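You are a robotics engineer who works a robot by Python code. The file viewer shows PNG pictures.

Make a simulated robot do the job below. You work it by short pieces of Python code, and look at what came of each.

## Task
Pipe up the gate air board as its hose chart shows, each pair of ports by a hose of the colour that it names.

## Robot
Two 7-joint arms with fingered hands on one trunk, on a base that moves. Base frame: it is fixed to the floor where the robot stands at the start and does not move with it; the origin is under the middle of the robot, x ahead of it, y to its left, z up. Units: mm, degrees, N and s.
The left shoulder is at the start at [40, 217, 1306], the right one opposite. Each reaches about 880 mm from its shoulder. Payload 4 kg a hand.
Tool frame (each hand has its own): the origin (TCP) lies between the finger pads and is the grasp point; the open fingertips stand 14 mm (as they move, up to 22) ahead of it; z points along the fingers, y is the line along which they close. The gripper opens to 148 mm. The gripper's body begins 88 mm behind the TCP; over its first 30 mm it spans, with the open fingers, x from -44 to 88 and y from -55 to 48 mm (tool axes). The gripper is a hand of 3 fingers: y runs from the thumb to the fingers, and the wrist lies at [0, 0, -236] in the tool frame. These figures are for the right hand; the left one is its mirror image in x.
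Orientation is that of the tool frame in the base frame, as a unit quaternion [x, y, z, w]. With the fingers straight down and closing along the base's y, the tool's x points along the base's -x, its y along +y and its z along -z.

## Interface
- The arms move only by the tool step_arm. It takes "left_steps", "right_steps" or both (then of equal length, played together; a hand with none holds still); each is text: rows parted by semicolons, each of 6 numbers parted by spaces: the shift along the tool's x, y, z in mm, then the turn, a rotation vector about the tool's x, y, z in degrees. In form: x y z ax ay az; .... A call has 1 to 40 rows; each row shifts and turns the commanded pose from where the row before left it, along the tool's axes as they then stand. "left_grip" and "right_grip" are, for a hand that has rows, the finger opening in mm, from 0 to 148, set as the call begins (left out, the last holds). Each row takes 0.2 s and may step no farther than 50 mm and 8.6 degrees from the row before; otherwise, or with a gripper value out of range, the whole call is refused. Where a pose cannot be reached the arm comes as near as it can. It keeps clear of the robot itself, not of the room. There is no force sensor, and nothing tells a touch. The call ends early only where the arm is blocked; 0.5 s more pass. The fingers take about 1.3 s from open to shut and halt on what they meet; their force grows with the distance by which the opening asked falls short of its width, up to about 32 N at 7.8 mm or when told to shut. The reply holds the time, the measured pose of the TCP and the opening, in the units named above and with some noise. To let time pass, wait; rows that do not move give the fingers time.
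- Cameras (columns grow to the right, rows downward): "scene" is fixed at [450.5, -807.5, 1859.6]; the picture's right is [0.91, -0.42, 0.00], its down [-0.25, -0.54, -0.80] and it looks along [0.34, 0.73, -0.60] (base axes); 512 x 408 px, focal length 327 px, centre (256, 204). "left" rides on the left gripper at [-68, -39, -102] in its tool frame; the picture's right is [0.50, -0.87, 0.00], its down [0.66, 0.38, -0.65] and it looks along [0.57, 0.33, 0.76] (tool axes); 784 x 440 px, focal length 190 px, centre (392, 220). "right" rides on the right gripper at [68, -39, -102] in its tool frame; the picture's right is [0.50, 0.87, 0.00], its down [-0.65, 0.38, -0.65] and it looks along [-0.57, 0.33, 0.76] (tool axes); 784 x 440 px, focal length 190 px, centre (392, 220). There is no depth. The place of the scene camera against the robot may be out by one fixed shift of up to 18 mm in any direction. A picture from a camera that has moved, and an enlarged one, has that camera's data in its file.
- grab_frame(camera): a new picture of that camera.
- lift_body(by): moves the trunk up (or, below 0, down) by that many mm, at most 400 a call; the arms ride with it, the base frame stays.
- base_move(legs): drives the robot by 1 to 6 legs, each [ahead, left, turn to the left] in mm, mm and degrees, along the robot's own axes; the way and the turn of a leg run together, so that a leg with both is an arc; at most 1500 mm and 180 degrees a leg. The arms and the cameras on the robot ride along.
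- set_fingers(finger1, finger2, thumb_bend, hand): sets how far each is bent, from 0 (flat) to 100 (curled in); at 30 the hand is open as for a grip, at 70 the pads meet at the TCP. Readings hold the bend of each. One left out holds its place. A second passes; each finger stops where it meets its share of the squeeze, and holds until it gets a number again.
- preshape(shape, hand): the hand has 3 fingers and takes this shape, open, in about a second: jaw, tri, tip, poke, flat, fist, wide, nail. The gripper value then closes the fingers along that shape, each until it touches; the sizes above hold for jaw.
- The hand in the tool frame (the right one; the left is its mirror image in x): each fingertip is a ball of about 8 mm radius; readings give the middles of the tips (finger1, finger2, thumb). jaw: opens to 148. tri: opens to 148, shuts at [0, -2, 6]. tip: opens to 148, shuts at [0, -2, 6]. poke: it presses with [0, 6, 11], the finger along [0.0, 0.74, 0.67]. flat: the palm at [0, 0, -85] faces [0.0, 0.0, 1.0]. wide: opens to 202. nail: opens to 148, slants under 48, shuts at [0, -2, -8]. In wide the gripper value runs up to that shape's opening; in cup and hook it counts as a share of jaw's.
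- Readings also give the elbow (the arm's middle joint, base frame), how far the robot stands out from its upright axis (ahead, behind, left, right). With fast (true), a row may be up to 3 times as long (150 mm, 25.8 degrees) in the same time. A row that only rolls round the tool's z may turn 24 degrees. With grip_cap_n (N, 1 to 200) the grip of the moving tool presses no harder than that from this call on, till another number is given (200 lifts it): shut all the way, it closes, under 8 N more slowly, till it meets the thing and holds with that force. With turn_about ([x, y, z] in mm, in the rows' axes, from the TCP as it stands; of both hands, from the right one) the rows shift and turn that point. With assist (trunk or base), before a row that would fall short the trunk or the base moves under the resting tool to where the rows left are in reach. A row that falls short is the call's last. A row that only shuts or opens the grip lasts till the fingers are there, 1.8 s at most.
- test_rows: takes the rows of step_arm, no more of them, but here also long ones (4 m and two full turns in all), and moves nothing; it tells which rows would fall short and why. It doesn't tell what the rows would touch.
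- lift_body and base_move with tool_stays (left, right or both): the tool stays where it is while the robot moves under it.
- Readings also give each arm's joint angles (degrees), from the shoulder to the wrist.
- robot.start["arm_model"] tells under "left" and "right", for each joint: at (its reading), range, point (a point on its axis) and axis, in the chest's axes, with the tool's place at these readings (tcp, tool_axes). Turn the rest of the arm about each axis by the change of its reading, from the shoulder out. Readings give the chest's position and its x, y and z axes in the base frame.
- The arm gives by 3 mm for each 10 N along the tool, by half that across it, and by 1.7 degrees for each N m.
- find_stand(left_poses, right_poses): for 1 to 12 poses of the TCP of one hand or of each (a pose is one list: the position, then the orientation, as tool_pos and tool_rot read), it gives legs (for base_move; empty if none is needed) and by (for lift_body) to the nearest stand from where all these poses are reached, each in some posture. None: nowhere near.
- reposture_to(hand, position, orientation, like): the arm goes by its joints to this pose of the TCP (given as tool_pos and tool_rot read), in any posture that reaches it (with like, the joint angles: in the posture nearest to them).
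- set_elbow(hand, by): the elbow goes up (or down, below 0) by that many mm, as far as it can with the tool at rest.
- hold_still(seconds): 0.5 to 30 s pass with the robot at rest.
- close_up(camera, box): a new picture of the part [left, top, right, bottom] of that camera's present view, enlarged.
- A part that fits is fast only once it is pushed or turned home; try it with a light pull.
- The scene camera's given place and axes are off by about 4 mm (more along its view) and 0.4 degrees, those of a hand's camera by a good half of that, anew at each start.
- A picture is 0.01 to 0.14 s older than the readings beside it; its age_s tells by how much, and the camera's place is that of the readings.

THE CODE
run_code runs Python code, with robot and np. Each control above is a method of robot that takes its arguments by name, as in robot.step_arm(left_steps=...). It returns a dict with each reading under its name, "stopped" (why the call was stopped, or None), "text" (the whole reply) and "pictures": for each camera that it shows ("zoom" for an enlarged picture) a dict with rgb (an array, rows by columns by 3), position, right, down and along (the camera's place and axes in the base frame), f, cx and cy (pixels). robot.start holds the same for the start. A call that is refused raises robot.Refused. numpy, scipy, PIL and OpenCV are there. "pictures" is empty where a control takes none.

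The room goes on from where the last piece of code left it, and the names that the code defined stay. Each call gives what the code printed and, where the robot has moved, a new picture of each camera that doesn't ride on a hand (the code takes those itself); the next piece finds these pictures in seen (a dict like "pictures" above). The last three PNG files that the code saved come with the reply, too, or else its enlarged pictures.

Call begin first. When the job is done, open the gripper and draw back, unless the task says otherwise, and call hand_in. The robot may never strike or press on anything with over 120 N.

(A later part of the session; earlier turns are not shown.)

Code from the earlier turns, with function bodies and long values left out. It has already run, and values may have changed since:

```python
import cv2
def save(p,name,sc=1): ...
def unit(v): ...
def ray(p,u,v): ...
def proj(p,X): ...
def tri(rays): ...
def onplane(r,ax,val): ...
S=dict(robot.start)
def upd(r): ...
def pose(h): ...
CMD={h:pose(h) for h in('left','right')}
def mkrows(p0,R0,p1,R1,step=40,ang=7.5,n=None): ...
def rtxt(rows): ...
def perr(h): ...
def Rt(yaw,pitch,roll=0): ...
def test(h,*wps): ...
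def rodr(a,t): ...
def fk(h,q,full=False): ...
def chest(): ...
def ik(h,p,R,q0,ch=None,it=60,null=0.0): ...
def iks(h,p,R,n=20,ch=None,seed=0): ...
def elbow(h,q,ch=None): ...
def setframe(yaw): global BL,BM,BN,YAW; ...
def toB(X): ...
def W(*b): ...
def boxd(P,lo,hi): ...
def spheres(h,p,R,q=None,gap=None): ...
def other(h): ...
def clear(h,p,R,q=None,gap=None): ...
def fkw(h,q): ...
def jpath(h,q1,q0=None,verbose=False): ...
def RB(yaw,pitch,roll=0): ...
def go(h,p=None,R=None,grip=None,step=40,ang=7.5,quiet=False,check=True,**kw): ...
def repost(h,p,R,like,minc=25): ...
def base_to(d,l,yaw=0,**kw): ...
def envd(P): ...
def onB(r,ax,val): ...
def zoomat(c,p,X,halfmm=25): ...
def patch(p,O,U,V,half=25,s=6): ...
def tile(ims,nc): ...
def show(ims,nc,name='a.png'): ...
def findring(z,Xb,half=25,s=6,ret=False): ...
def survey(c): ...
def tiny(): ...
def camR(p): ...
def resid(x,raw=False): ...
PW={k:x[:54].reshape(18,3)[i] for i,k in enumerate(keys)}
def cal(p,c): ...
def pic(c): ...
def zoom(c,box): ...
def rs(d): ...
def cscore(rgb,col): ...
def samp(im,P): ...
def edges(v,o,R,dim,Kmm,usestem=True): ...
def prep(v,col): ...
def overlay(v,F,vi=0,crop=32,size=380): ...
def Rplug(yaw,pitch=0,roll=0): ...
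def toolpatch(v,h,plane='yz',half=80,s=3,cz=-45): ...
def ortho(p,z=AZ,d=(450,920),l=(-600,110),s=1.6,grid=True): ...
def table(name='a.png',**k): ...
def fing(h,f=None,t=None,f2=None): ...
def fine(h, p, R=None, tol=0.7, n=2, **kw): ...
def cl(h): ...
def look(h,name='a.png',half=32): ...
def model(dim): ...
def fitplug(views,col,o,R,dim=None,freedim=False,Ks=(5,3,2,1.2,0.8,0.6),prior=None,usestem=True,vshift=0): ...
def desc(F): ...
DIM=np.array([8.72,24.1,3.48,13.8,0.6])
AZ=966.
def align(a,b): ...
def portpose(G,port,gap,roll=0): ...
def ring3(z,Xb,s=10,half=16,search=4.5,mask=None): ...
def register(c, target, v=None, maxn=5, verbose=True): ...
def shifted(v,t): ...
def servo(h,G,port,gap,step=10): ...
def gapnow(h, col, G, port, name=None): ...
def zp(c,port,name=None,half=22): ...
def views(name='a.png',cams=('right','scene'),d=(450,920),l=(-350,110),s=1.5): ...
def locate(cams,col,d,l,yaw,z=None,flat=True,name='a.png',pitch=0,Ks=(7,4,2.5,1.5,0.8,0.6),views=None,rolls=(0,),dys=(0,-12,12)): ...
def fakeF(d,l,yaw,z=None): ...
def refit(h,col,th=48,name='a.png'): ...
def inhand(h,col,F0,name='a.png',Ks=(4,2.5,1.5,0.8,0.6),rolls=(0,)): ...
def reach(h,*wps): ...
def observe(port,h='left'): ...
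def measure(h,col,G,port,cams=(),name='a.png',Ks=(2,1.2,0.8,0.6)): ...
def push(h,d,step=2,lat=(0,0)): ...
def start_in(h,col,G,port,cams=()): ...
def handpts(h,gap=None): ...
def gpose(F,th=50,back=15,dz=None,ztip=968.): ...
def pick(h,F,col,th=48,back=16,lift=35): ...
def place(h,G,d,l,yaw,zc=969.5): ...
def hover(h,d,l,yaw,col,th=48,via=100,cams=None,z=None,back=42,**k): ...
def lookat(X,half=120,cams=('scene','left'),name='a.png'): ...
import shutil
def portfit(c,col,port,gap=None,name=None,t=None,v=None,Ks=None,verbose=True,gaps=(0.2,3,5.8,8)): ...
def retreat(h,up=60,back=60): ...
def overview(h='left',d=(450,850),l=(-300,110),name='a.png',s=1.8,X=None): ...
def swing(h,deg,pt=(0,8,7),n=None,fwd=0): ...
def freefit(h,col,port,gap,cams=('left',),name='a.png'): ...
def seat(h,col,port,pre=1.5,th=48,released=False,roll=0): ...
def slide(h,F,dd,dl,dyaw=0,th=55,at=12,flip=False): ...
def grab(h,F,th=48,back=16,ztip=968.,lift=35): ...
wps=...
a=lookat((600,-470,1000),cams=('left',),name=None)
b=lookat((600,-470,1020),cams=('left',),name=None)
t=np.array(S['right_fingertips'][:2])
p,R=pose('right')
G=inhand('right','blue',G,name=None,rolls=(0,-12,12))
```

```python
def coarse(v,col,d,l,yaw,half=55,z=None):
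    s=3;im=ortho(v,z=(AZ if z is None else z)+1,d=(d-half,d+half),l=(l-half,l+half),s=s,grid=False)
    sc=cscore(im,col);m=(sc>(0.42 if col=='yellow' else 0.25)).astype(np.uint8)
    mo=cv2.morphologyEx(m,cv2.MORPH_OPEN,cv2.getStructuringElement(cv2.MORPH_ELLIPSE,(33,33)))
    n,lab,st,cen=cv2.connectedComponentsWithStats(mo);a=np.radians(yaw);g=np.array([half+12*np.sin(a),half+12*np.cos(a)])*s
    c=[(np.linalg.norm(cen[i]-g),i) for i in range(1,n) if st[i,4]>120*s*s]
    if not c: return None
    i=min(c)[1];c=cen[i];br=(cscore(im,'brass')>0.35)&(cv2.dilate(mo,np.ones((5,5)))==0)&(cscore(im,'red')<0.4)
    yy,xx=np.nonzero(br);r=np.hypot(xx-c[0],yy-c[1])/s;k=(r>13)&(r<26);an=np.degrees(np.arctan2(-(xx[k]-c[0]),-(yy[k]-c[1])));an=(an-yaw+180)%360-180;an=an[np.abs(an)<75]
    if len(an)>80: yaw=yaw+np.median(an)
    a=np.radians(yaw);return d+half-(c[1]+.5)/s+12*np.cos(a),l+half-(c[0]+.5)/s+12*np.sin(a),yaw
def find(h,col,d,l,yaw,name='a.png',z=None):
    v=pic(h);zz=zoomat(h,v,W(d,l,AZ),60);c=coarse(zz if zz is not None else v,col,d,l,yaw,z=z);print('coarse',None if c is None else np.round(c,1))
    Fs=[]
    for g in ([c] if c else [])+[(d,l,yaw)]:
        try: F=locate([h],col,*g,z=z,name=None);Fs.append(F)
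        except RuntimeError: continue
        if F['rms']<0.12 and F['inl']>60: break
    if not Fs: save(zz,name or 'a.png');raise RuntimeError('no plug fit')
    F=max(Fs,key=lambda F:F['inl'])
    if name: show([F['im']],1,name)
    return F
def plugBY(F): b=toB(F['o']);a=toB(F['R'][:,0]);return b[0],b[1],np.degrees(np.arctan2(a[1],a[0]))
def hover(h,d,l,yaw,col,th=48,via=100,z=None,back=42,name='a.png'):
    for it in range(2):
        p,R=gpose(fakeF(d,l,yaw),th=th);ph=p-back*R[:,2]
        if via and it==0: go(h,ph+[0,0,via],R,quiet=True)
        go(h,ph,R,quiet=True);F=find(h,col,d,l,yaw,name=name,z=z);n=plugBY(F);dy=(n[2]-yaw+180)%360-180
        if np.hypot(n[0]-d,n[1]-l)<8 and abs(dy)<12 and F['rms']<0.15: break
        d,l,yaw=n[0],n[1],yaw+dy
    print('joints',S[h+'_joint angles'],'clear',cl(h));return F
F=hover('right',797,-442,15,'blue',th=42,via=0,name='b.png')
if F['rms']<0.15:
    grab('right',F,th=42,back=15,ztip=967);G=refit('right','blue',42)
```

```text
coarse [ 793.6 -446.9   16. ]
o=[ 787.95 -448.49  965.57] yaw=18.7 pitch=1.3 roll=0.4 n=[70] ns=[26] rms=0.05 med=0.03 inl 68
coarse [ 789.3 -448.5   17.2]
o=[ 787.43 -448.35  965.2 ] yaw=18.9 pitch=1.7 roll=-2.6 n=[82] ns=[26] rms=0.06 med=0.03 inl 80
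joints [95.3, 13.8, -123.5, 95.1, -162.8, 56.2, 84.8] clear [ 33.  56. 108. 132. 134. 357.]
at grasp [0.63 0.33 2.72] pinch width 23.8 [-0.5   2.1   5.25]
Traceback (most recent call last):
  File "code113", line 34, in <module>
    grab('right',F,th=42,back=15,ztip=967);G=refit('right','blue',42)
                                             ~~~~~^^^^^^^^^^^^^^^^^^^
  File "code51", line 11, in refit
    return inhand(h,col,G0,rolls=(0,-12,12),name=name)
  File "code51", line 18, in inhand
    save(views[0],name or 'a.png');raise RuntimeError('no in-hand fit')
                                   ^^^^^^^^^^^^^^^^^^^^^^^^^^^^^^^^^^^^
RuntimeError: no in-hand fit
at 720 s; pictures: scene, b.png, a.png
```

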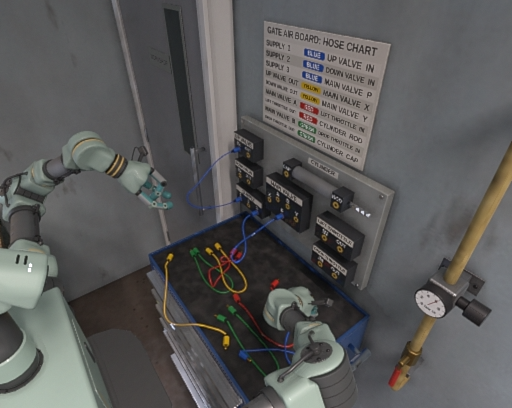

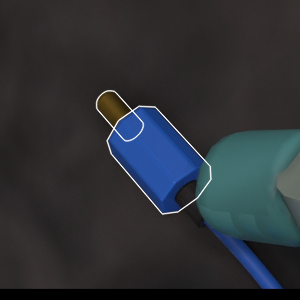

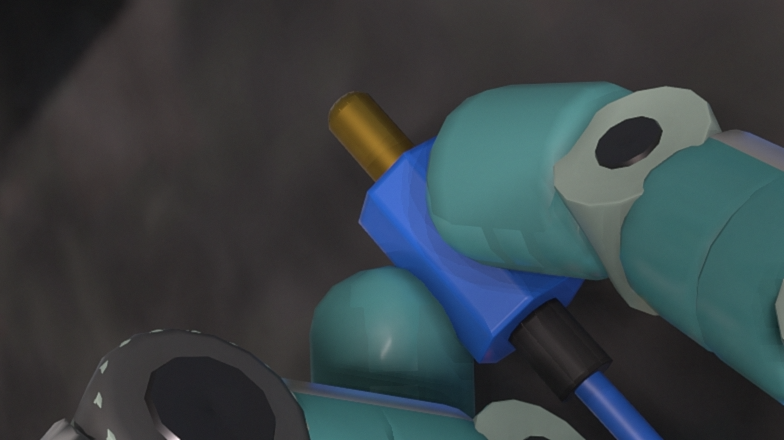

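```python
def grab(h,F,th=48,back=16,ztip=968.5,lift=35):
    p,R=gpose(F,th=th,back=back,ztip=ztip)
    go(h,p-11*R[:,2],R,step=15,quiet=True);e=perr(h)[0];e[2]=np.clip(e[2],-1,1.5)
    go(h,p-e*0.7,R,step=6,quiet=True);d=toB(pose(h)[0]-p);print('at grasp',d,end=' ')
    if d[2]>4.5:
        go(h,CMD[h][0]+[0,0,20],quiet=True);look(h,'a.png',45);raise RuntimeError('held up')
    upd(robot.set_fingers(hand=h,finger1=64,finger2=64))
    go(h,CMD[h][0]-[0,0,1.0+3*np.cos(np.radians(th))],quiet=True);pm,Rm=pose(h);print('tips z',[(pm+Rm@t)[2].round(1) for t in S[h+'_fingertips'][:2]],end=' ')
    upd(robot.set_fingers(hand=h,finger1=75,finger2=75));t=np.array(S[h+'_fingertips'][:2]);w=np.linalg.norm(t[0]-t[1]);print('pinch width',w.round(1),t.mean(0))
    if w<21: raise RuntimeError('pinch missed')
    go(h,CMD[h][0]+[0,0,lift],step=12,quiet=True)
def refit(h,col,th=48,name='a.png'):
    t=np.array(S[h+'_fingertips'][:2]).mean(0);out=[]
    for dth,bk,dn in [(2,15,3.5),(2,19,3),(6,16,8),(-3,18,0)]:
        a=np.array([0,-np.sin(np.radians(th+dth)),np.cos(np.radians(th+dth))]);n=np.cross(a,[-1,0,0])
        try: F=inhand(h,col,dict(ot=t+bk*a-dn*n,Rt=np.column_stack([a,[-1,0,0],n])),rolls=(0,-15,15),name=None);out.append(F)
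        except RuntimeError: continue
        if F['inl']>40 and F['ns'][0]>24 and F['med']<0.1: break
    if not out: raise RuntimeError('no in-hand fit')
    F=max(out,key=lambda F:F['inl']+F['ns'][0])
    if name: show([F['im']],1,name)
    return F
go('right',CMD['right'][0]-[0,0,31],step=10,quiet=True);fing('right',61);go('right',CMD['right'][0]-25*CMD['right'][1][:,2]+[0,0,8],quiet=True)
F=hover('right',787,-448,19,'blue',th=42,via=0,name='b.png')
if F['rms']<0.15: G=pick('right',F,'blue',th=42,back=15)
```

```text
fingers [60.0, 61.0, 100.0] [[22.7, 12.0, 6.2], [-23.5, 11.9, 6.1], [-0.3, 29.4, -38.4]] 
coarse [ 788.5 -445.6   21. ]
o=[ 786.42 -446.02  965.73] yaw=22.2 pitch=1.0 roll=-1.1 n=[82] ns=[25] rms=0.06 med=0.03 inl 82
joints [96.1, 13.6, -123.7, 95.6, -162.3, 56.3, 84.9] clear [ 33.  56. 109. 133. 135. 354.]
at grasp [0.03 0.01 2.12] tips z [np.float64(970.0), np.float64(969.4)] pinch width 26.5 [0.1 1.4 5. ]
inhand th=46.8 side=-1.8 back=16.2 dx=1.4 tips above axis=4.4 ot=[ 1.03 -7.47 19.32] n=[51] ns=[28] inl=51 med=0.03
at 730 s; pictures: scene, b.png, a.png
```

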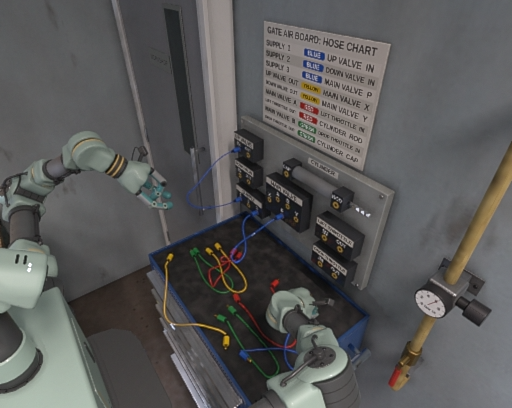

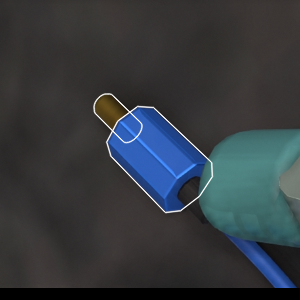

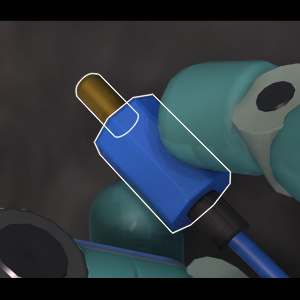

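```python
go('right',W(660,-470,1300),RB(10,35),step=45,ang=8,quiet=True);go('right',W(580,-560,1555),RB(0,22),step=45,ang=8,quiet=True)
base_to(105,-110)
print(toB(pose('right')[0]),toB(pose('left')[0]))
for w in [(W(580,-225,1540),RB(0,22)),(W(580,-225,1470),RB(0,28)),(W(620,-130,1380),RB(0,35)),(W(720,-50,1240),RB(0,45))]: go('right',*w,step=30,ang=7,quiet=True)
G=inhand('right','blue',G,name=None,rolls=(0,-12,12))
print(test('right',portpose(G,'S2',45),portpose(G,'S2',-3)).split('\n')[0])
go('right',*portpose(G,'S2',45),step=30,quiet=True)
G=inhand('right','blue',G,name=None);G=measure('right','blue',G,'S2',cams=('left',));print(cl('right'),cl('left'),S['right_joint angles'])
```

```text
base [ 104.63 -114.52] 0.1525751881064057 None
[ 582.49 -204.28 1556.6 ] [ 523.45  247.59 1329.7 ]
inhand th=50.3 side=-1.5 back=15.1 dx=1.1 tips above axis=2.9 ot=[ 0.77 -8.36 16.92] n=[45] ns=[30] inl=42 med=0.04
every row is in reach
inhand th=48.6 side=-1.8 back=14.5 dx=-0.4 tips above axis=1.3 ot=[-0.72 -8.64 15.54] n=[51] ns=[28] inl=37 med=0.07
tip-port [-30.32   0.23   0.64] (own [-30.08   0.52   0.31]) yaw -0.4 up -1.3 th 48.9 n [46, 45] ns [29, 27] med 0.07 t [ 0.7 -0.3  0.5]
[139. 162.  49.  90. 441. 221.] [374. 395. 367. 284. 943. 221.] [101.8, -4.5, -113.3, 68.0, -131.9, 74.3, 64.4]
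at 752 s; pictures: scene, a.png
```

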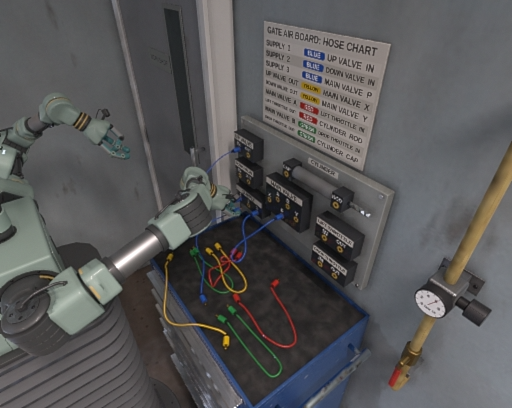

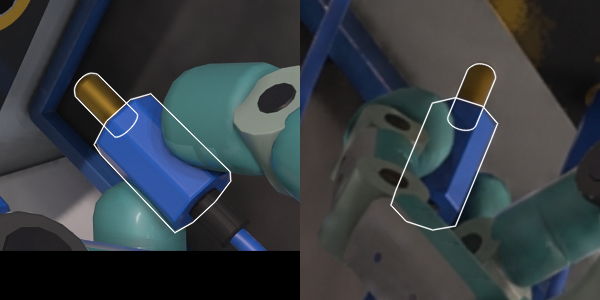

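```python
G=start_in('right','blue',G,'S2',('left',));shutil.copy('a.png','b.png')
F=seat('right','blue','S2')
```

```text
tip-port [-6.36  0.59  0.37] (own [-9.14  0.06  0.99]) yaw -0.0 up 1.7 th 50.5 n [40, 20] ns [25, 3] med 0.04 t [-1.1  0.5  0.8]
tip-port [-3.66  0.35 -0.97] (own [-3.14  1.36 -2.39]) yaw 5.3 up -12.7 th 35.9 n [22, 14] ns [15, 9] med 0.14 t [0.2 1.3 1.6]
tip-port [-3.84 -0.01 -0.7 ] (own [-3.82  0.69 -1.36]) yaw 2.6 up -14.2 th 34.4 n [24, 14] ns [17, 7] med 0.08 t [0.1 1.2 1.5]
push 8.8 err [-2.6  1.5 -0.2]; push 5.5 err [-1.6  0.4  1.1]; 
push 1.5 err [-3.6  0.8  0.4]; S2 right front-port [-6.08  0.08 -0.05] yaw/up [-0.83  2.14] n [47] inl 46 t [-0.23  0.34 -0.12]
push 10.0 err [-4.4  1.8  0.4]; gap 2.9 (31) | push 3.0 err [-0.  -1.2  2.1]; gap 2.0 (43) | push 2.5 err [-5.7  1.6 -0.5]; gap 0.0 (32) | 
S2 right front-port [-0.24  0.23 -0.15] yaw/up [0.31 0.07] n [56] inl 51 t [1.15 0.32 1.74]
S2 SEATED
at 771 s; pictures: scene, b.png, a.png
```

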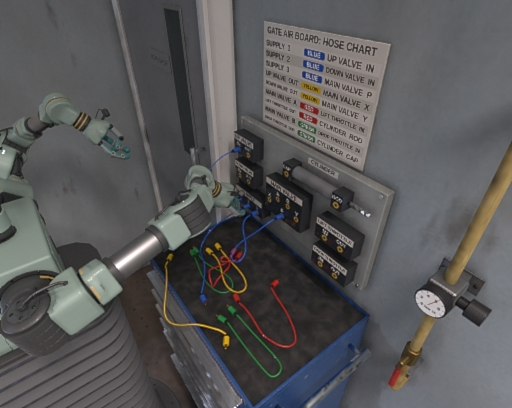

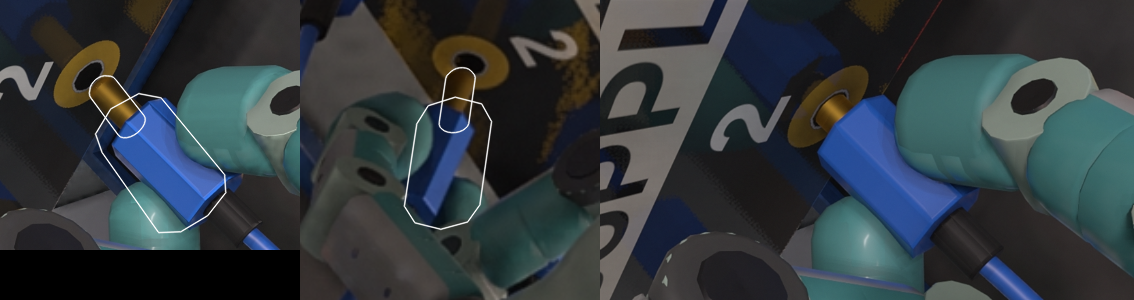

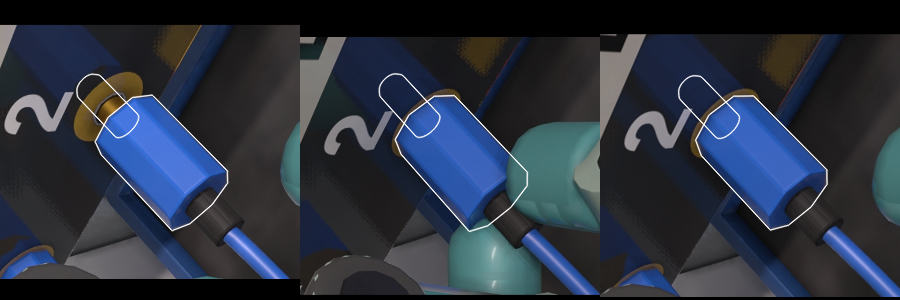

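```python
import inspect
def measure(h,col,G,port,cams=(),name='a.png',Ks=(2,1.2,0.8,0.6)):
    p,R=pose(h);views=[];ts=[]
    for c in (h,)+tuple(cams):
        v=pic(c);t=register(c,port,v,verbose=False)[0] if c!='scene' else np.zeros(3);ts.append(t)
        z=zoomat(c,v,p+R@G['ot'],27)
        if z is not None: views.append(prep(shifted(z,t),col))
    o=p+R@G['ot']+ts[0];R0=R@G['Rt'];pr=lambda w:(lambda o2,R2:np.r_[(o2-o)*w,(R2[:,0]-R0[:,0])*10])
    F1=fitplug(views[:1],col,o,R0,Ks=(1.5,1,0.6),prior=pr(0.3))
    if F1 is None or F1['inl']<25:
        Fb=fitplug(views[:1],col,o,R0,Ks=(3,2,1,0.6),prior=pr(0.2))
        if Fb and (F1 is None or Fb['inl']>F1['inl']): F1=Fb
    F=F1
    if len(views)>1 and F1:
        F=fitplug(views,col,F1['o'],F1['R'],Ks=Ks,vshift=1.5,prior=pr(0.1))
    if F is None:
        show([v['rgb'] for v in views],2);raise RuntimeError('no fit at port')
    F['ot']=R.T@(F['o']-ts[0]-p);F['Rt']=R.T@F['R'];F['t']=ts[0];F['views']=views;a=toB(F['R'][:,0]);at=F['Rt'][:,0]
    F['tip']=toB(F['o']+DIM[3]*F['R'][:,0]-PW[port])
    print(f"tip-port {F['tip']} (own {toB(F1['o']+DIM[3]*F1['R'][:,0]-PW[port])}) yaw {np.degrees(a[1]):.1f} up {np.degrees(a[2]):.1f} th {np.degrees(np.arctan2(-at[1],at[2])):.1f} n {F['n']} ns {F['ns']} med {F['med']:.2f} t {toB(ts[0]).round(1)}")
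    F['im']=tile([overlay(v,F,i,size=300) for i,v in enumerate(views)],len(views))
    if name: show([F['im']],1,name)
    return F
go('right',CMD['right'][0]+W(-30,-20,70),quiet=True);go('right',W(680,-250,1300),RB(0,50),quiet=True);go('right',W(580,-400,1300),RB(0,50),quiet=True)
go('left',W(500,240,1330),RB(-40,55),quiet=True)
base_to(105,-330)
go('left',W(520,-80,1200),RB(-90,65),quiet=True)
overview('left',d=(420,800),l=(-400,50),s=1.6);print(S['left_joint angles'],toB(pose('right')[0]))
```

```text
base [ 107.62 -325.34] 0.4525751881064064 None
[117.4, 63.4, -104.5, 114.2, -85.2, 90.0, -68.5] [ 580.69 -614.69 1300.3 ]
at 782 s; pictures: scene, a.png
```

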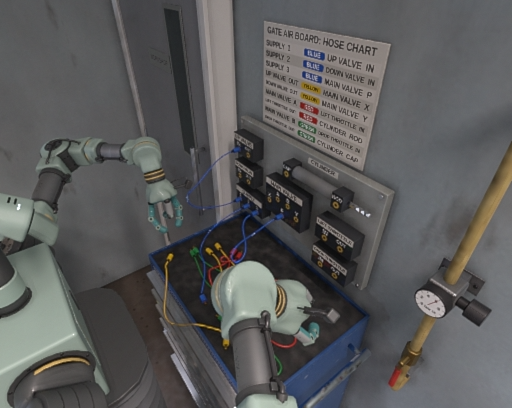

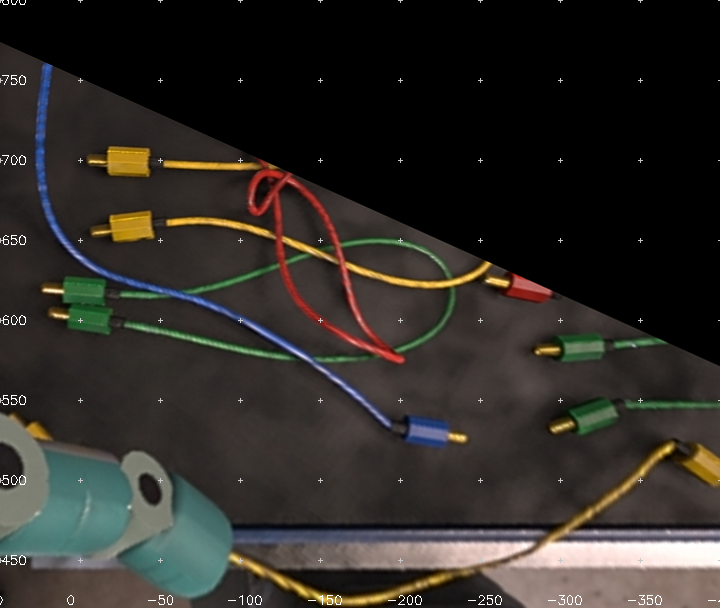

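```python
ROLL=0
def servo(h,G,port,gap,step=10):
    p,R=portpose(G,port,gap,ROLL);pm,Rm=pose(h);pc,Rc=CMD[h]
    return go(h,p-G.get('t',0)-(pm-pc),R@Rm.T@Rc,step=step,quiet=True)
def Gnom(th):
    a=np.array([0,-np.sin(np.radians(th)),np.cos(np.radians(th))]);return dict(ot=np.array([0,-7,19.]),Rt=np.column_stack([a,[-1,0,0],np.cross(a,[-1,0,0])]))
p,R=gpose(fakeF(528,-229,-100),th=44);Gn=Gnom(50)
w=[(p-42*R[:,2]+[0,0,80],R),(p,R),(W(560,-200,1120),RB(-70,44)),(W(620,-140,1250),RB(-10,35,15)),(portpose(Gn,'DI',110,55)[0]+W(0,-50,10),portpose(Gn,'DI',110,55)[1]),portpose(Gn,'DI',45,55),portpose(Gn,'DI',-3,55)]
print(test('left',*w).split('\n')[0]);print([clear('left',*a).round() for a in w[-2:]])
fing('left',61)
F=hover('left',528,-229,-100,'blue',th=44,via=80,name='b.png',z=967)
```

```text
every row is in reach
[array([226., 249.,  59.,  67., 515., 387.]), array([226., 249.,  11.,  52., 504., 400.])]
fingers [61.0, 61.0, 100.0] [[-21.7, 12.3, 6.1], [21.8, 12.3, 5.8], [0.1, 29.0, -37.4]] 
coarse [ 527.6 -229.8  -97.9]
o=[ 527.73 -227.71  966.86] yaw=-99.9 pitch=1.0 roll=0.0 n=[76] ns=[22] rms=0.10 med=0.04 inl 63
joints [81.8, 53.6, -103.2, 104.9, -69.4, 54.9, -85.8] clear [ 30.  53. 218. 232. 536. 445.]
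at 786 s; pictures: scene, b.png
```

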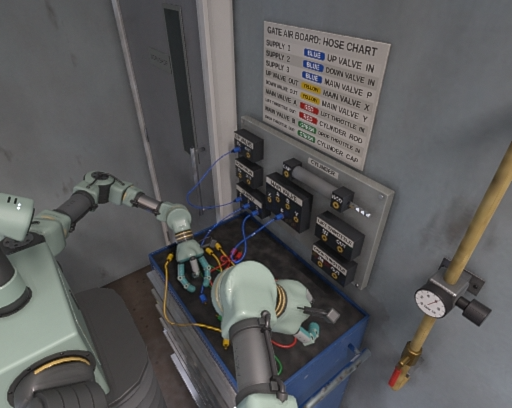

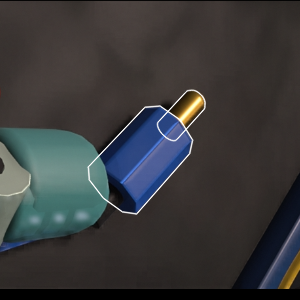

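```python
G=pick('left',F,'blue',th=44,back=15)
for a in w[2:4]: go('left',*a,step=30,ang=7,quiet=True)
G=inhand('left','blue',G,name=None,rolls=(0,-12,12));ROLL=55
p,R=portpose(G,'DI',110,ROLL);go('left',p+W(0,-50,10),R,step=30,ang=7,quiet=True)
go('left',*portpose(G,'DI',50,ROLL),step=20,quiet=True)
G=inhand('left','blue',G,name=None);G=measure('left','blue',G,'DI',cams=('scene',),name='b.png');print(cl('left'),S['left_joint angles'])
save(zoomat('scene',pic('scene'),W(760,-20,1200),150),'a.png',1.5)
```

```text
at grasp [ 0.41  0.38 -0.14] tips z [np.float64(968.0), np.float64(967.4)] pinch width 28.0 [-0.45  5.4   6.  ]
inhand th=44.0 side=1.5 back=13.9 dx=1.6 tips above axis=3.6 ot=[ 1.54 -1.63 18.5 ] n=[45] ns=[20] inl=39 med=0.05
inhand th=32.7 side=8.7 back=16.7 dx=-0.2 tips above axis=0.9 ot=[ 1.87 -2.77 20.47] n=[22] ns=[12] inl=20 med=0.02
inhand th=44.0 side=1.3 back=13.9 dx=1.7 tips above axis=3.7 ot=[ 1.6  -1.55 18.52] n=[46] ns=[20] inl=36 med=0.05
inhand th=43.5 side=1.2 back=13.7 dx=1.6 tips above axis=3.2 ot=[ 1.49 -1.71 18.16] n=[44] ns=[20] inl=44 med=0.03
inhand th=45.2 side=0.4 back=13.6 dx=0.7 tips above axis=4.4 ot=[ 0.69 -1.71 18.75] n=[53] ns=[28] inl=51 med=0.03
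inhand th=43.7 side=0.3 back=13.4 dx=-0.0 tips above axis=5.6 ot=[-0.1  -0.41 19.59] n=[51] ns=[28] inl=46 med=0.06
tip-port [-35.65  -2.62  -1.89] (own [-35.65  -2.62  -1.88]) yaw 1.4 up -0.8 th 43.7 n [52, 0] ns [28, 0] med 0.05 t [ 1.  -3.  -0.2]
[226. 249.  54.  75. 523. 387.] [117.9, 29.1, -133.0, 98.4, -164.7, 97.8, 25.0]
at 801 s; pictures: scene, b.png, a.png
```

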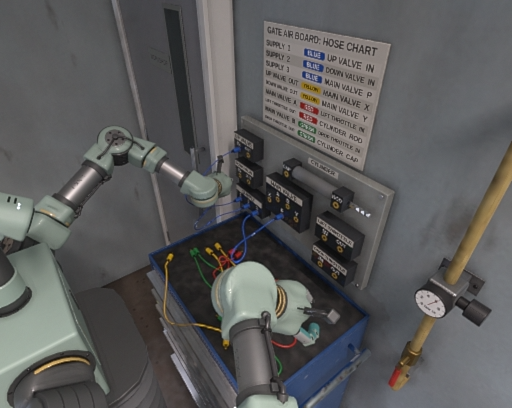

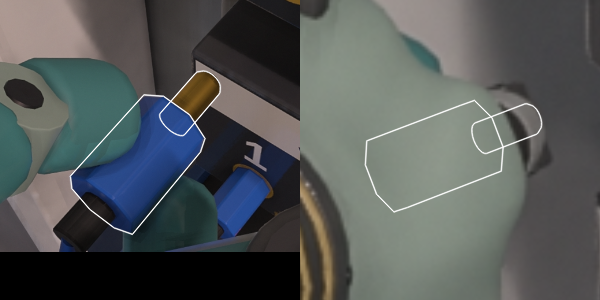

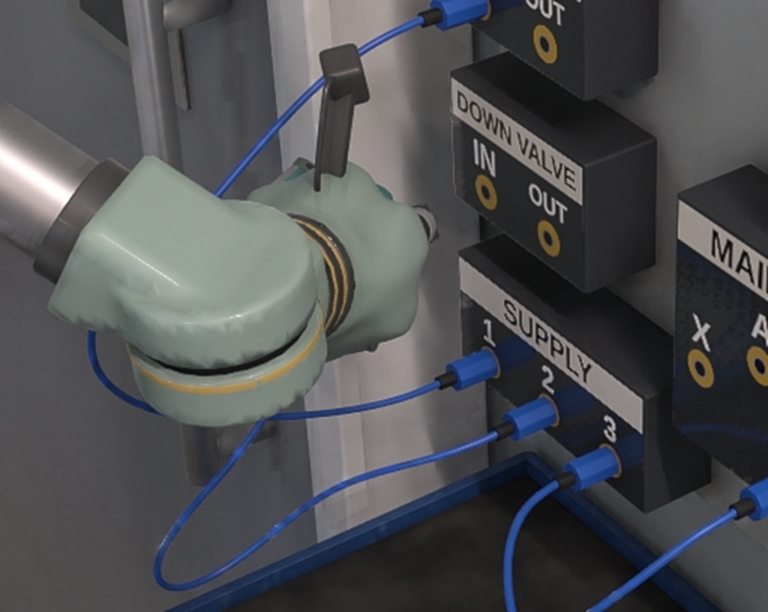

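```python
c,C=chest()
for dl in (0,-80,-160,80):
  for roll in (55,45):
    p,R=portpose(G,'DI',5,roll);q,e,m=ik('left',p,R,S['left_joint angles'],ch=(c+dl*BL,C),null=0.5);print(dl,roll,q.round(),round(e,4),round(m))
```

```text
0 55 [ 115.   25. -135.   86. -159.   86.   26.] 0.0 5
0 45 [ 115.   30. -128.   86. -154.   82.   26.] 0.0 10
-80 55 [ 113.   36. -131.   85. -163.   81.   21.] 0.0001 1
-80 45 [ 112.   40. -124.   84. -157.   77.   19.] 0.0 7
-160 55 [ 111.   45. -126.   80. -164.   72.   15.] 0.0009 0
-160 45 [ 109.   48. -117.   78. -156.   69.   11.] 0.0001 8
80 55 [ 116.   14. -136.   83. -154.   90.   29.] 0.0 10
80 45 [ 116.   19. -130.   84. -150.   86.   31.] 0.0 14
at 801 s; pictures: none, as the robot has not moved
```

```python
for dz in (-60,-120,-180):
  for roll in (55,50):
    p,R=portpose(G,'DI',5,roll);q,e,m=ik('left',p,R,S['left_joint angles'],ch=(c+[0,0,dz]+40*BL,C),null=0.5);print(dz,roll,q.round(),round(e,4),round(m))
```

```text
-60 55 [ 121.   20. -133.   84. -152.   89.   20.] 0.0 12
-60 50 [ 121.   22. -130.   83. -150.   87.   21.] 0.0 14
-120 55 [ 125.   20. -130.   80. -148.   90.   12.] 0.0 16
-120 50 [ 125.   22. -127.   80. -146.   88.   12.] 0.0 18
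-180 55 [ 129.   20. -127.   74. -144.   90.    3.] 0.0 20
-180 50 [ 128.   21. -124.   73. -141.   89.    3.] 0.0 23
at 801 s; pictures: none, as the robot has not moved
```

```python
def trunk(by,**k):
    r=upd(robot.lift_body(by=by,**k))
    for h in CMD: CMD[h]=pose(h)
    print('trunk',r['stopped'],S['chest position'][2],S['left_joint angles'],S['right_joint angles'])
trunk(-110,tool_stays='both');ROLL=52
G=inhand('left','blue',G,name=None);G=measure('left','blue',G,'DI',name=None)
G=start_in('left','blue',G,'DI');print(S['left_joint angles'])
```

```text
trunk None 1196.2 [128.8, 28.9, -130.2, 94.2, -153.9, 96.3, 13.0] [153.3, 55.6, -113.8, 114.2, -109.6, 97.2, 25.7]
inhand th=43.3 side=0.2 back=15.1 dx=0.7 tips above axis=5.5 ot=[ 0.56 -1.59 20.8 ] n=[52] ns=[28] inl=47 med=0.06
tip-port [-35.17  -2.46  -0.94] (own [-35.17  -2.46  -0.94]) yaw 1.6 up -0.9 th 43.4 n [52] ns [28] med 0.05 t [ 0.4 -2.3 -0.1]
tip-port [-6.81  0.02 -0.15] (own [-6.81  0.02 -0.15]) yaw -0.3 up -0.0 th 43.7 n [43] ns [20] med 0.08 t [ 0.9 -1.8 -0.6]
tip-port [-3.24 -0.08  0.08] (own [-3.24 -0.08  0.08]) yaw -0.2 up 0.1 th 43.7 n [36] ns [15] med 0.05 t [ 0.5 -1.7  0.4]
push 8.2 err [-1.  -1.1 -0.6]; push 5.5 err [ 0.2 -0.8 -0.4]; 
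[123.6, 28.3, -125.9, 82.9, -151.3, 88.3, 10.4]
at 808 s; pictures: scene, a.png
```

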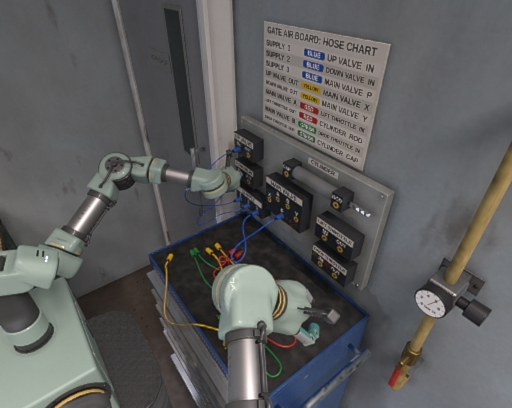

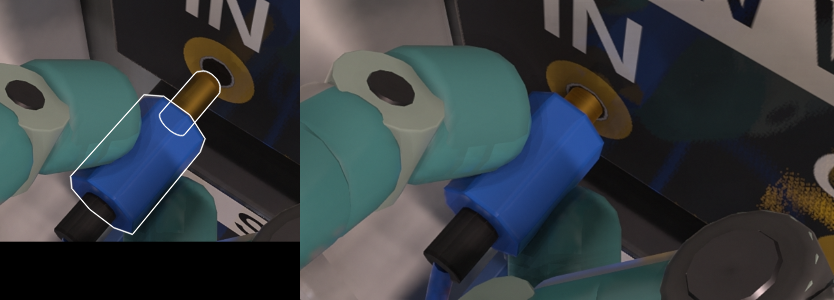

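```python
F=seat('left','blue','DI',pre=2,th=46,roll=52)
```

```text
push 2.0 err [-2.1 -0.8  0.5]; DI left front-port [-5.33  0.05 -0.26] yaw/up [-0.8   1.01] n [63] inl 53 t [-0.17 -2.09 -1.44]
push 10.0 err [-5.1  0.3  0.7]; gap 3.4 (42) | push 3.0 err [-5.6 -0.4 -2.7]; gap 3.4 (42) | push 2.5 err [-8.1  2.7 -2.1]; gap 0.1 (38) | 
DI left front-port [ 0.48  0.4  -0.97] yaw/up [-0.51  0.1 ] n [62] inl 53 t [ 0.25 -2.39 -0.44]
DI SEATED
at 822 s; pictures: scene, a.png
```

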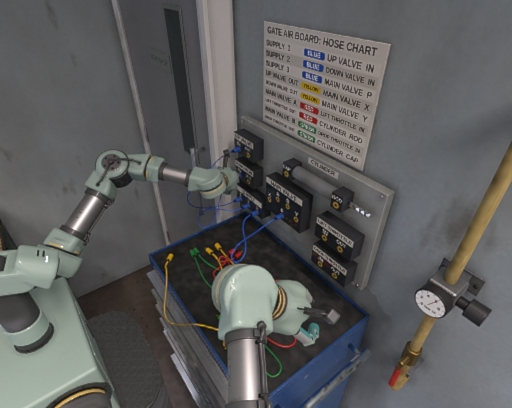

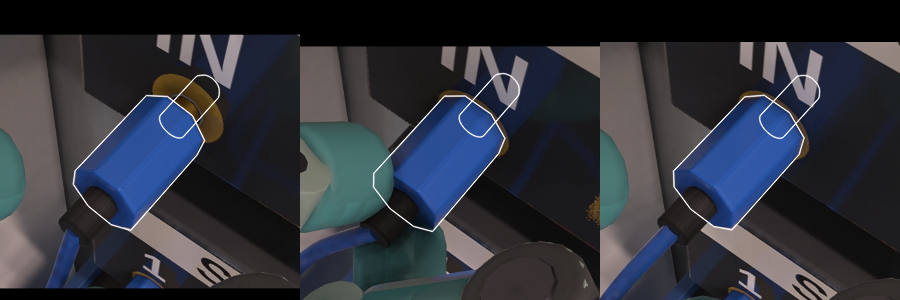

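```python
ROLL=0
go('left',CMD['left'][0]-70*CMD['left'][1][:,2],quiet=True);go('left',W(600,-130,1300),RB(15,35,20),quiet=True);go('left',W(510,-60,1330),RB(-20,50),quiet=True)
go('right',W(520,-680,1280),RB(0,50),quiet=True)
save(zoom('scene',[150,130,350,380]),'a.png',2);overview('left',d=(420,850),l=(-400,110),s=1.5,name='b.png')
```

```text
at 829 s; pictures: scene, a.png, b.png
```

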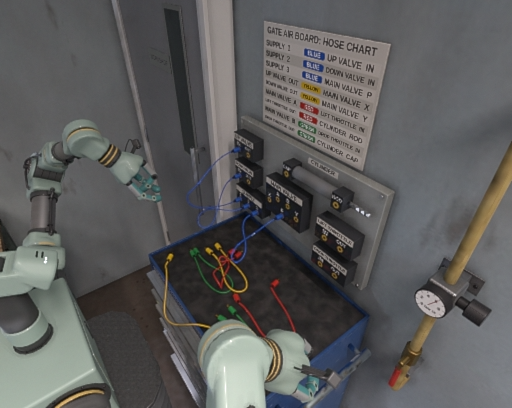

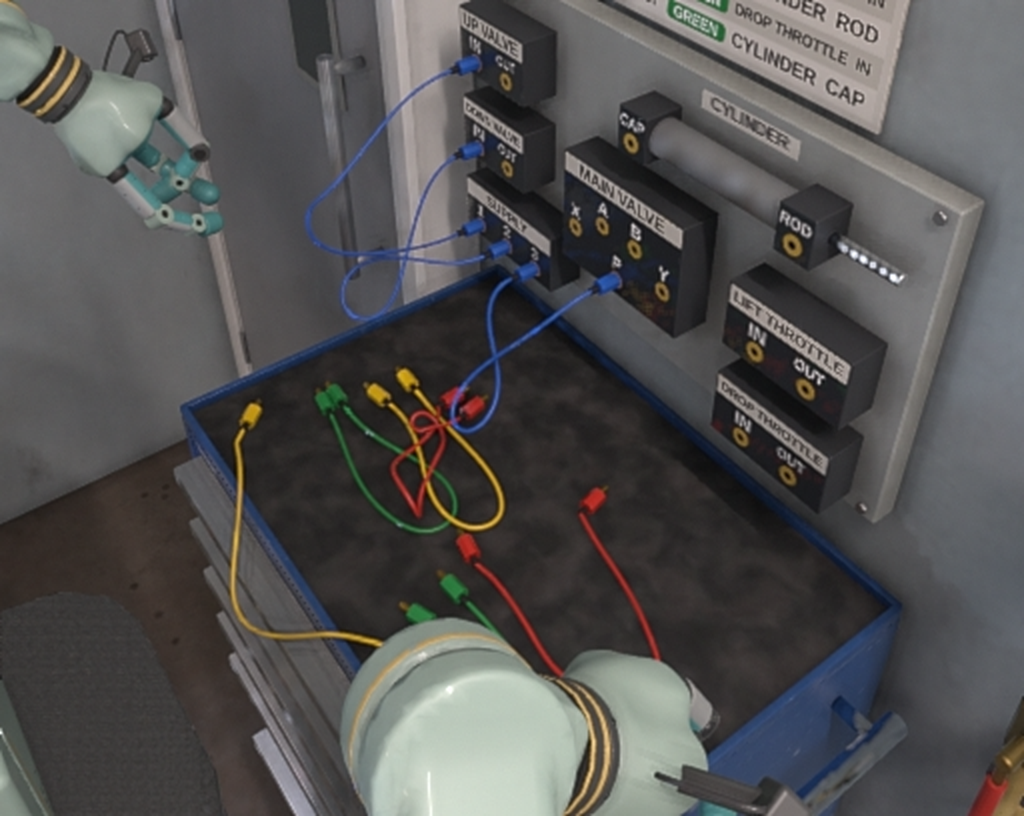

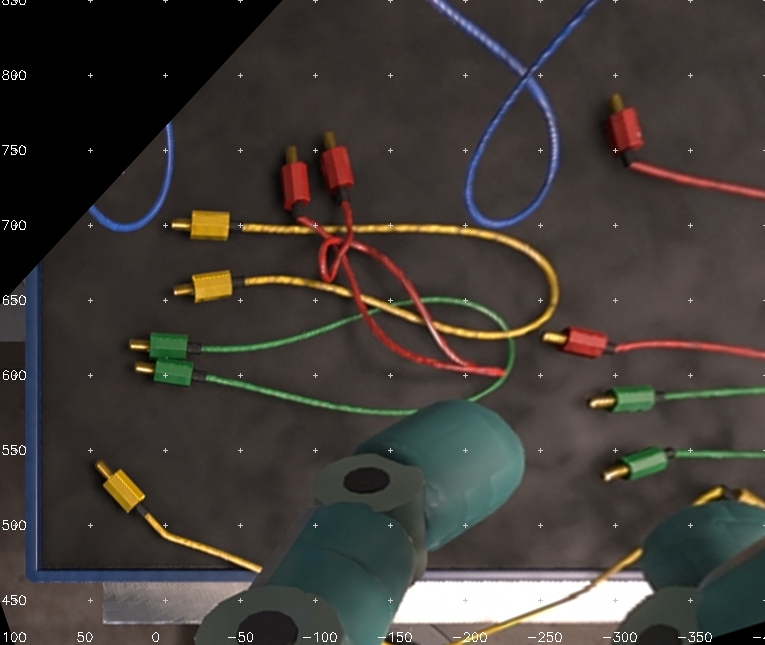

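```python
go('left',W(600,-80,1130),RB(0,50),quiet=True)
F=hover('left',738,-86,3,'red',th=50,via=40,name='b.png',z=967)
if F['rms']<0.16:
    slide('left',F,-3,24,0,th=50)
    d,l,yw=plugBY(F);F=hover('left',d-3,l+24,yw,'red',th=50,via=0,name='a.png',z=967)
```

```text
coarse [740.4 -86.2   6.6]
o=[738.46 -86.15 967.76] yaw=4.9 pitch=1.4 roll=-1.4 n=[85] ns=[29] rms=0.07 med=0.06 inl 84
joints [102.3, 47.0, -106.9, 115.4, -149.2, 81.0, 57.9] clear [ 33.  56. 149. 186. 552. 488.]
slide contact 3.3 [array([727.8, -77.4, 982.4]), array([729. , -97.5, 981.7])]
coarse [740.5 -84.4  16.6]
o=[739.87 -85.14 966.83] yaw=14.8 pitch=1.0 roll=-4.4 n=[93] ns=[32] rms=0.09 med=0.04 inl 86
coarse [741.2 -84.   17.2]
o=[738.88 -84.2  968.1 ] yaw=14.8 pitch=1.8 roll=-1.4 n=[82] ns=[28] rms=0.06 med=0.04 inl 81
joints [102.4, 40.8, -107.7, 113.7, -154.2, 93.0, 66.8] clear [ 34.  57. 144. 177. 535. 450.]
at 846 s; pictures: scene, b.png, a.png
```

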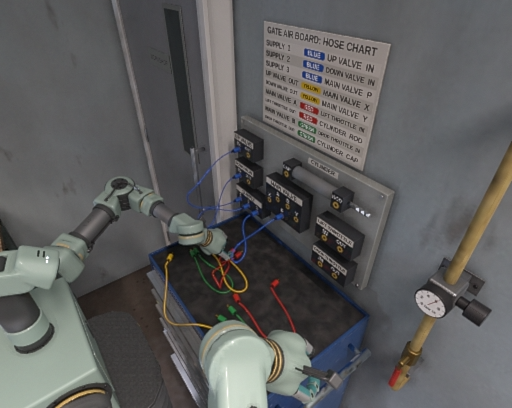

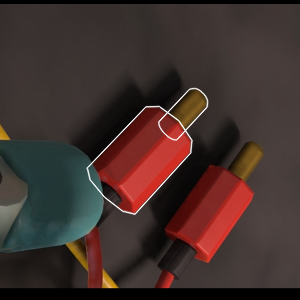

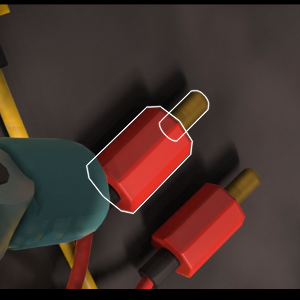

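```python
F2=dict(F);F2['o']=F['o']+6.5*np.cross([0,0,1],F['R'][:,0])
grab('left',F2,th=55,back=13,lift=30);G=refit('left','red',55,name='b.png')
go('left',W(640,-90,1060),RB(-10,55),step=20,quiet=True);go('left',W(560,-130,1130),RB(-50,55),step=20,quiet=True)
save(zoom('scene',[170,210,300,330]),'a.png',1.6)
```

```text
at grasp [-1.73  0.05  0.89] tips z [np.float64(969.7), np.float64(969.5)] pinch width 25.5 [4.15 5.75 6.2 ]
inhand th=55.9 side=-3.1 back=14.1 dx=-0.3 tips above axis=2.9 ot=[ 4.68 -3.46 16.63] n=[45] ns=[26] inl=42 med=0.05
at 857 s; pictures: scene, b.png, a.png
```

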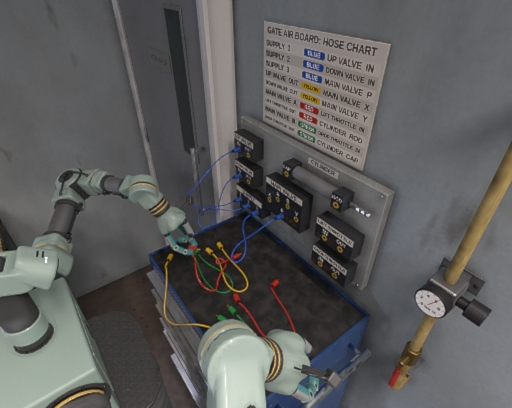

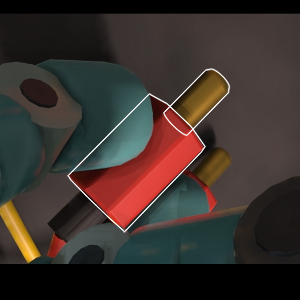

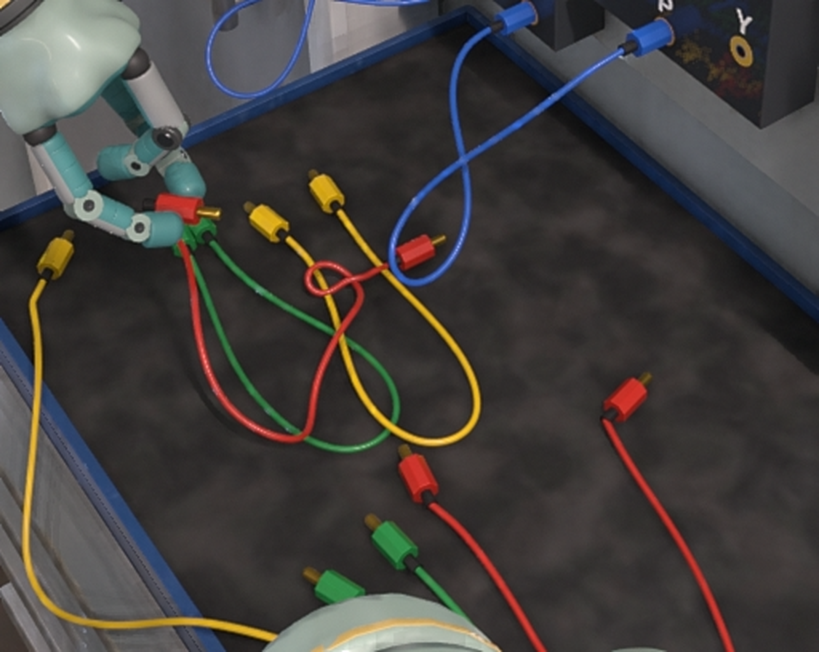

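```python
G=inhand('left','red',G,name=None,rolls=(0,-12,12))
place('left',G,535,-215,-85)
go('left',W(520,-60,1200),RB(-60,55),quiet=True);go('left',W(500,230,1300),RB(-30,45),quiet=True)
table(l=(-450,110),d=(400,850),s=1.4)
```

```text
inhand th=57.1 side=-3.2 back=10.9 dx=2.5 tips above axis=4.2 ot=[ 7.66 -0.48 15.91] n=[56] ns=[24] inl=55 med=0.03
at 868 s; pictures: scene, a.png
```

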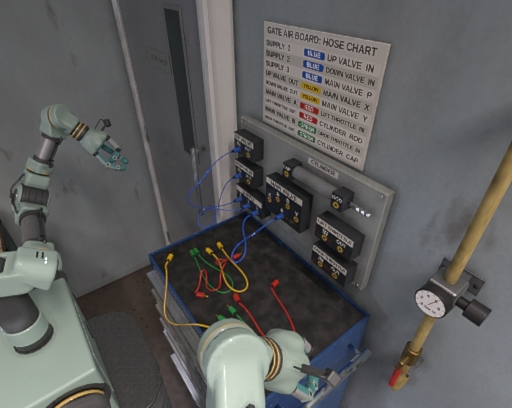

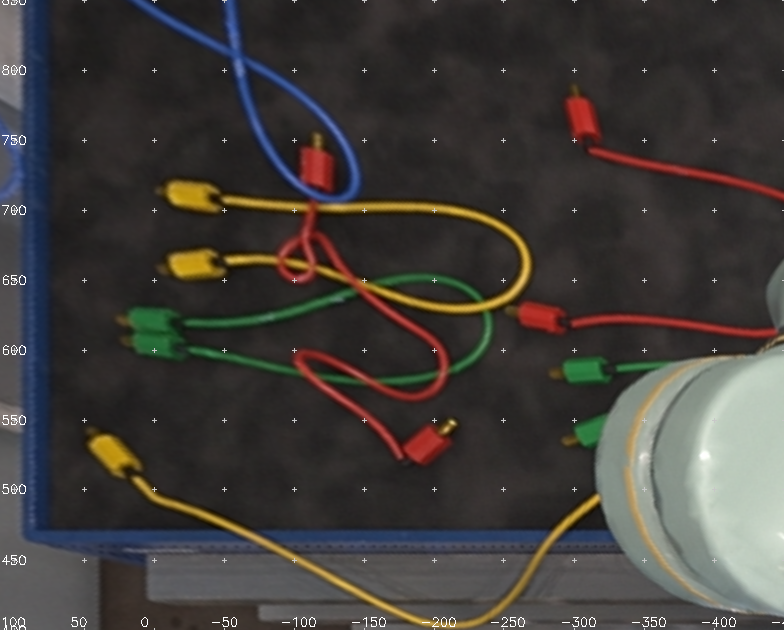

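```python
trunk(100);go('right',W(520,-560,1350),RB(20,50),quiet=True)
base_to(105,-50)
go('right',W(540,-150,1230),RB(70,55),quiet=True);fing('right',61)
F=hover('right',660,-12,88,'yellow',th=46,via=110,name='b.png')
```

```text
trunk None 1295.8 [143.4, 83.5, -91.3, 78.1, -115.7, 128.4, -69.4] [152.8, 70.9, -105.3, 122.4, -117.0, 111.7, 14.4]
base [101.26 -46.22] 0.352575188106405 None
fingers [61.0, 61.0, 100.0] [[21.2, 12.4, 5.6], [-21.1, 12.9, 6.2], [0.2, 28.1, -37.8]] 
coarse [657.3 -14.4  94.7]
o=[658.57 -19.29 967.43] yaw=98.3 pitch=2.2 roll=0.2 n=[66] ns=[25] rms=0.08 med=0.05 inl 61
joints [80.0, 30.7, -95.5, 84.1, -78.6, 51.7, -63.3] clear [ 30.  53. 104. 145. 349. 590.]
at 881 s; pictures: scene, b.png
```

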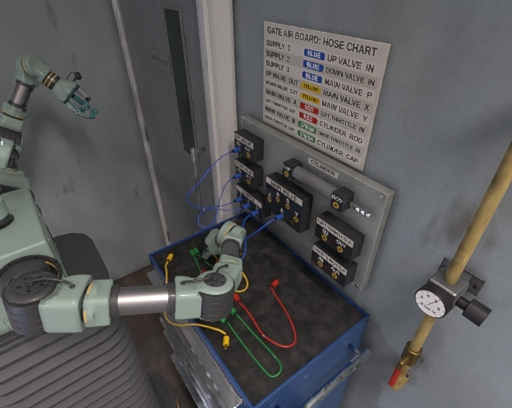

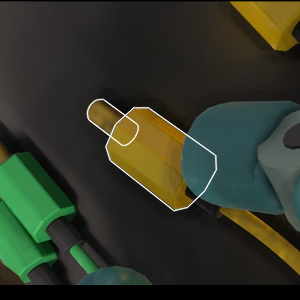

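```python
G=pick('right',F,'yellow',th=45,back=15)
wps=[(W(560,-10,1060),RB(85,45)),(W(520,20,1150),RB(60,45)),(W(520,40,1300),RB(40,38)),(W(540,20,1430),RB(20,30)),(W(560,-30,1560),RB(5,24))]
print(test('right',*wps).split('\n')[0]);print([clear('right',*w).min().round() for w in wps])
for w in wps[:4]: go('right',*w,step=30,ang=7,quiet=True)
a=lookat((620,-100,1000),half=170,cams=('scene','left'),name='b.png')
```

```text
at grasp [ 2.08  0.33 -0.57] tips z [np.float64(968.7), np.float64(967.8)] pinch width 27.1 [0.65 5.85 6.45]
inhand th=47.4 side=0.0 back=12.2 dx=0.5 tips above axis=4.9 ot=[ 1.08  0.37 18.14] n=[63] ns=[28] inl=52 med=0.05
every row is in reach
[np.float64(84.0), np.float64(174.0), np.float64(289.0), np.float64(279.0), np.float64(275.0)]
at 899 s; pictures: scene, a.png, b.png
```

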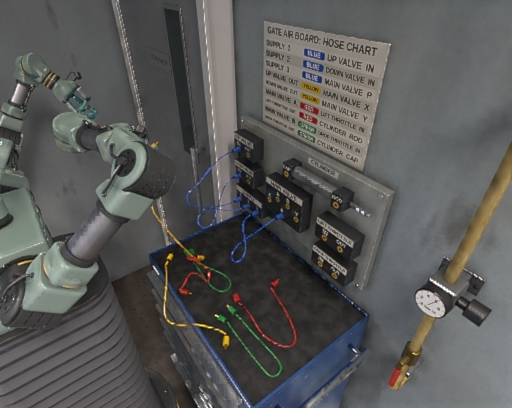

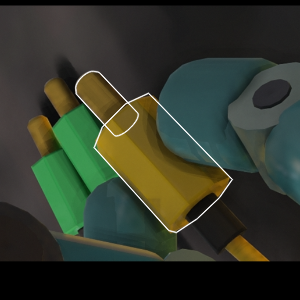

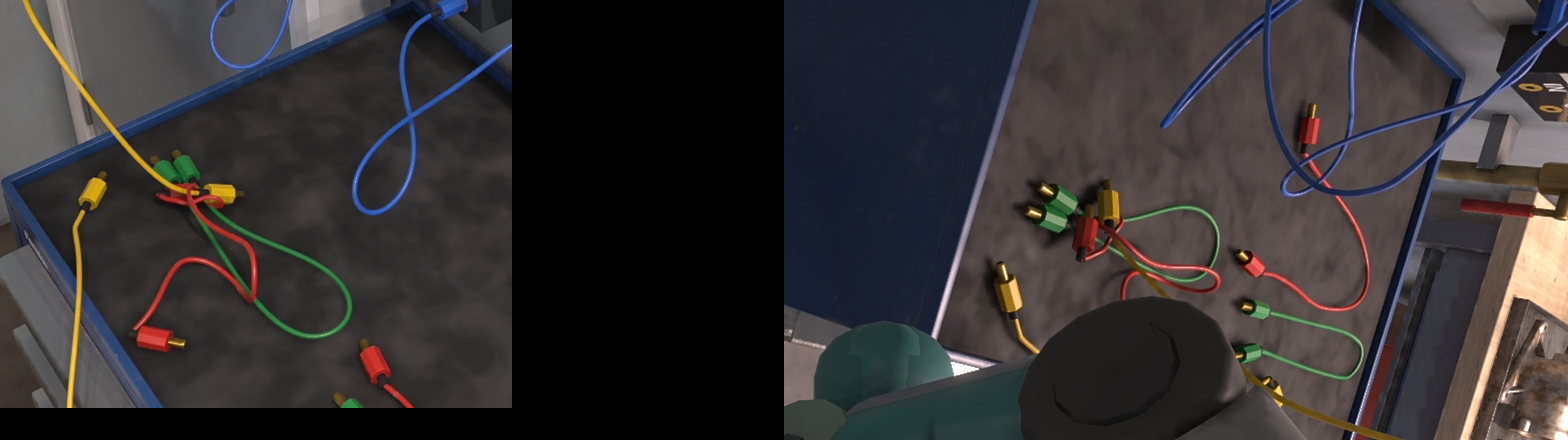

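```python
go('right',W(590,-10,1500),RB(10,26),step=20,ang=7,quiet=True);a=lookat((580,-30,1000),half=100,cams=('scene',),name=None)
go('right',W(590,-30,1570),RB(5,24),step=20,ang=7,quiet=True);b=lookat((580,-30,1010),half=100,cams=('scene','left'),name=None);show(a+b,3)
```

```text
at 907 s; pictures: scene
```

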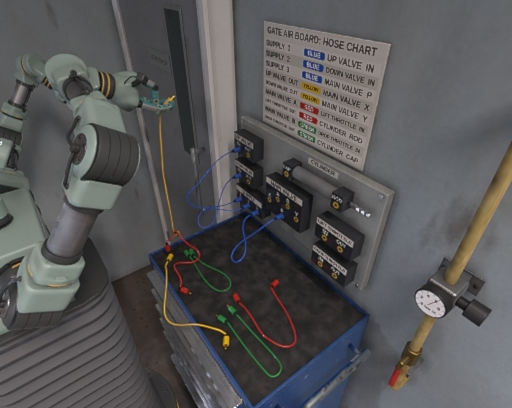

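```python
b=lookat((550,-30,1040),half=70,cams=('scene','left'),name='a.png');print(toB(pose('right')[0]))
```

```text
[ 589.84  -28.08 1567.8 ]
at 910 s; pictures: a.png
```

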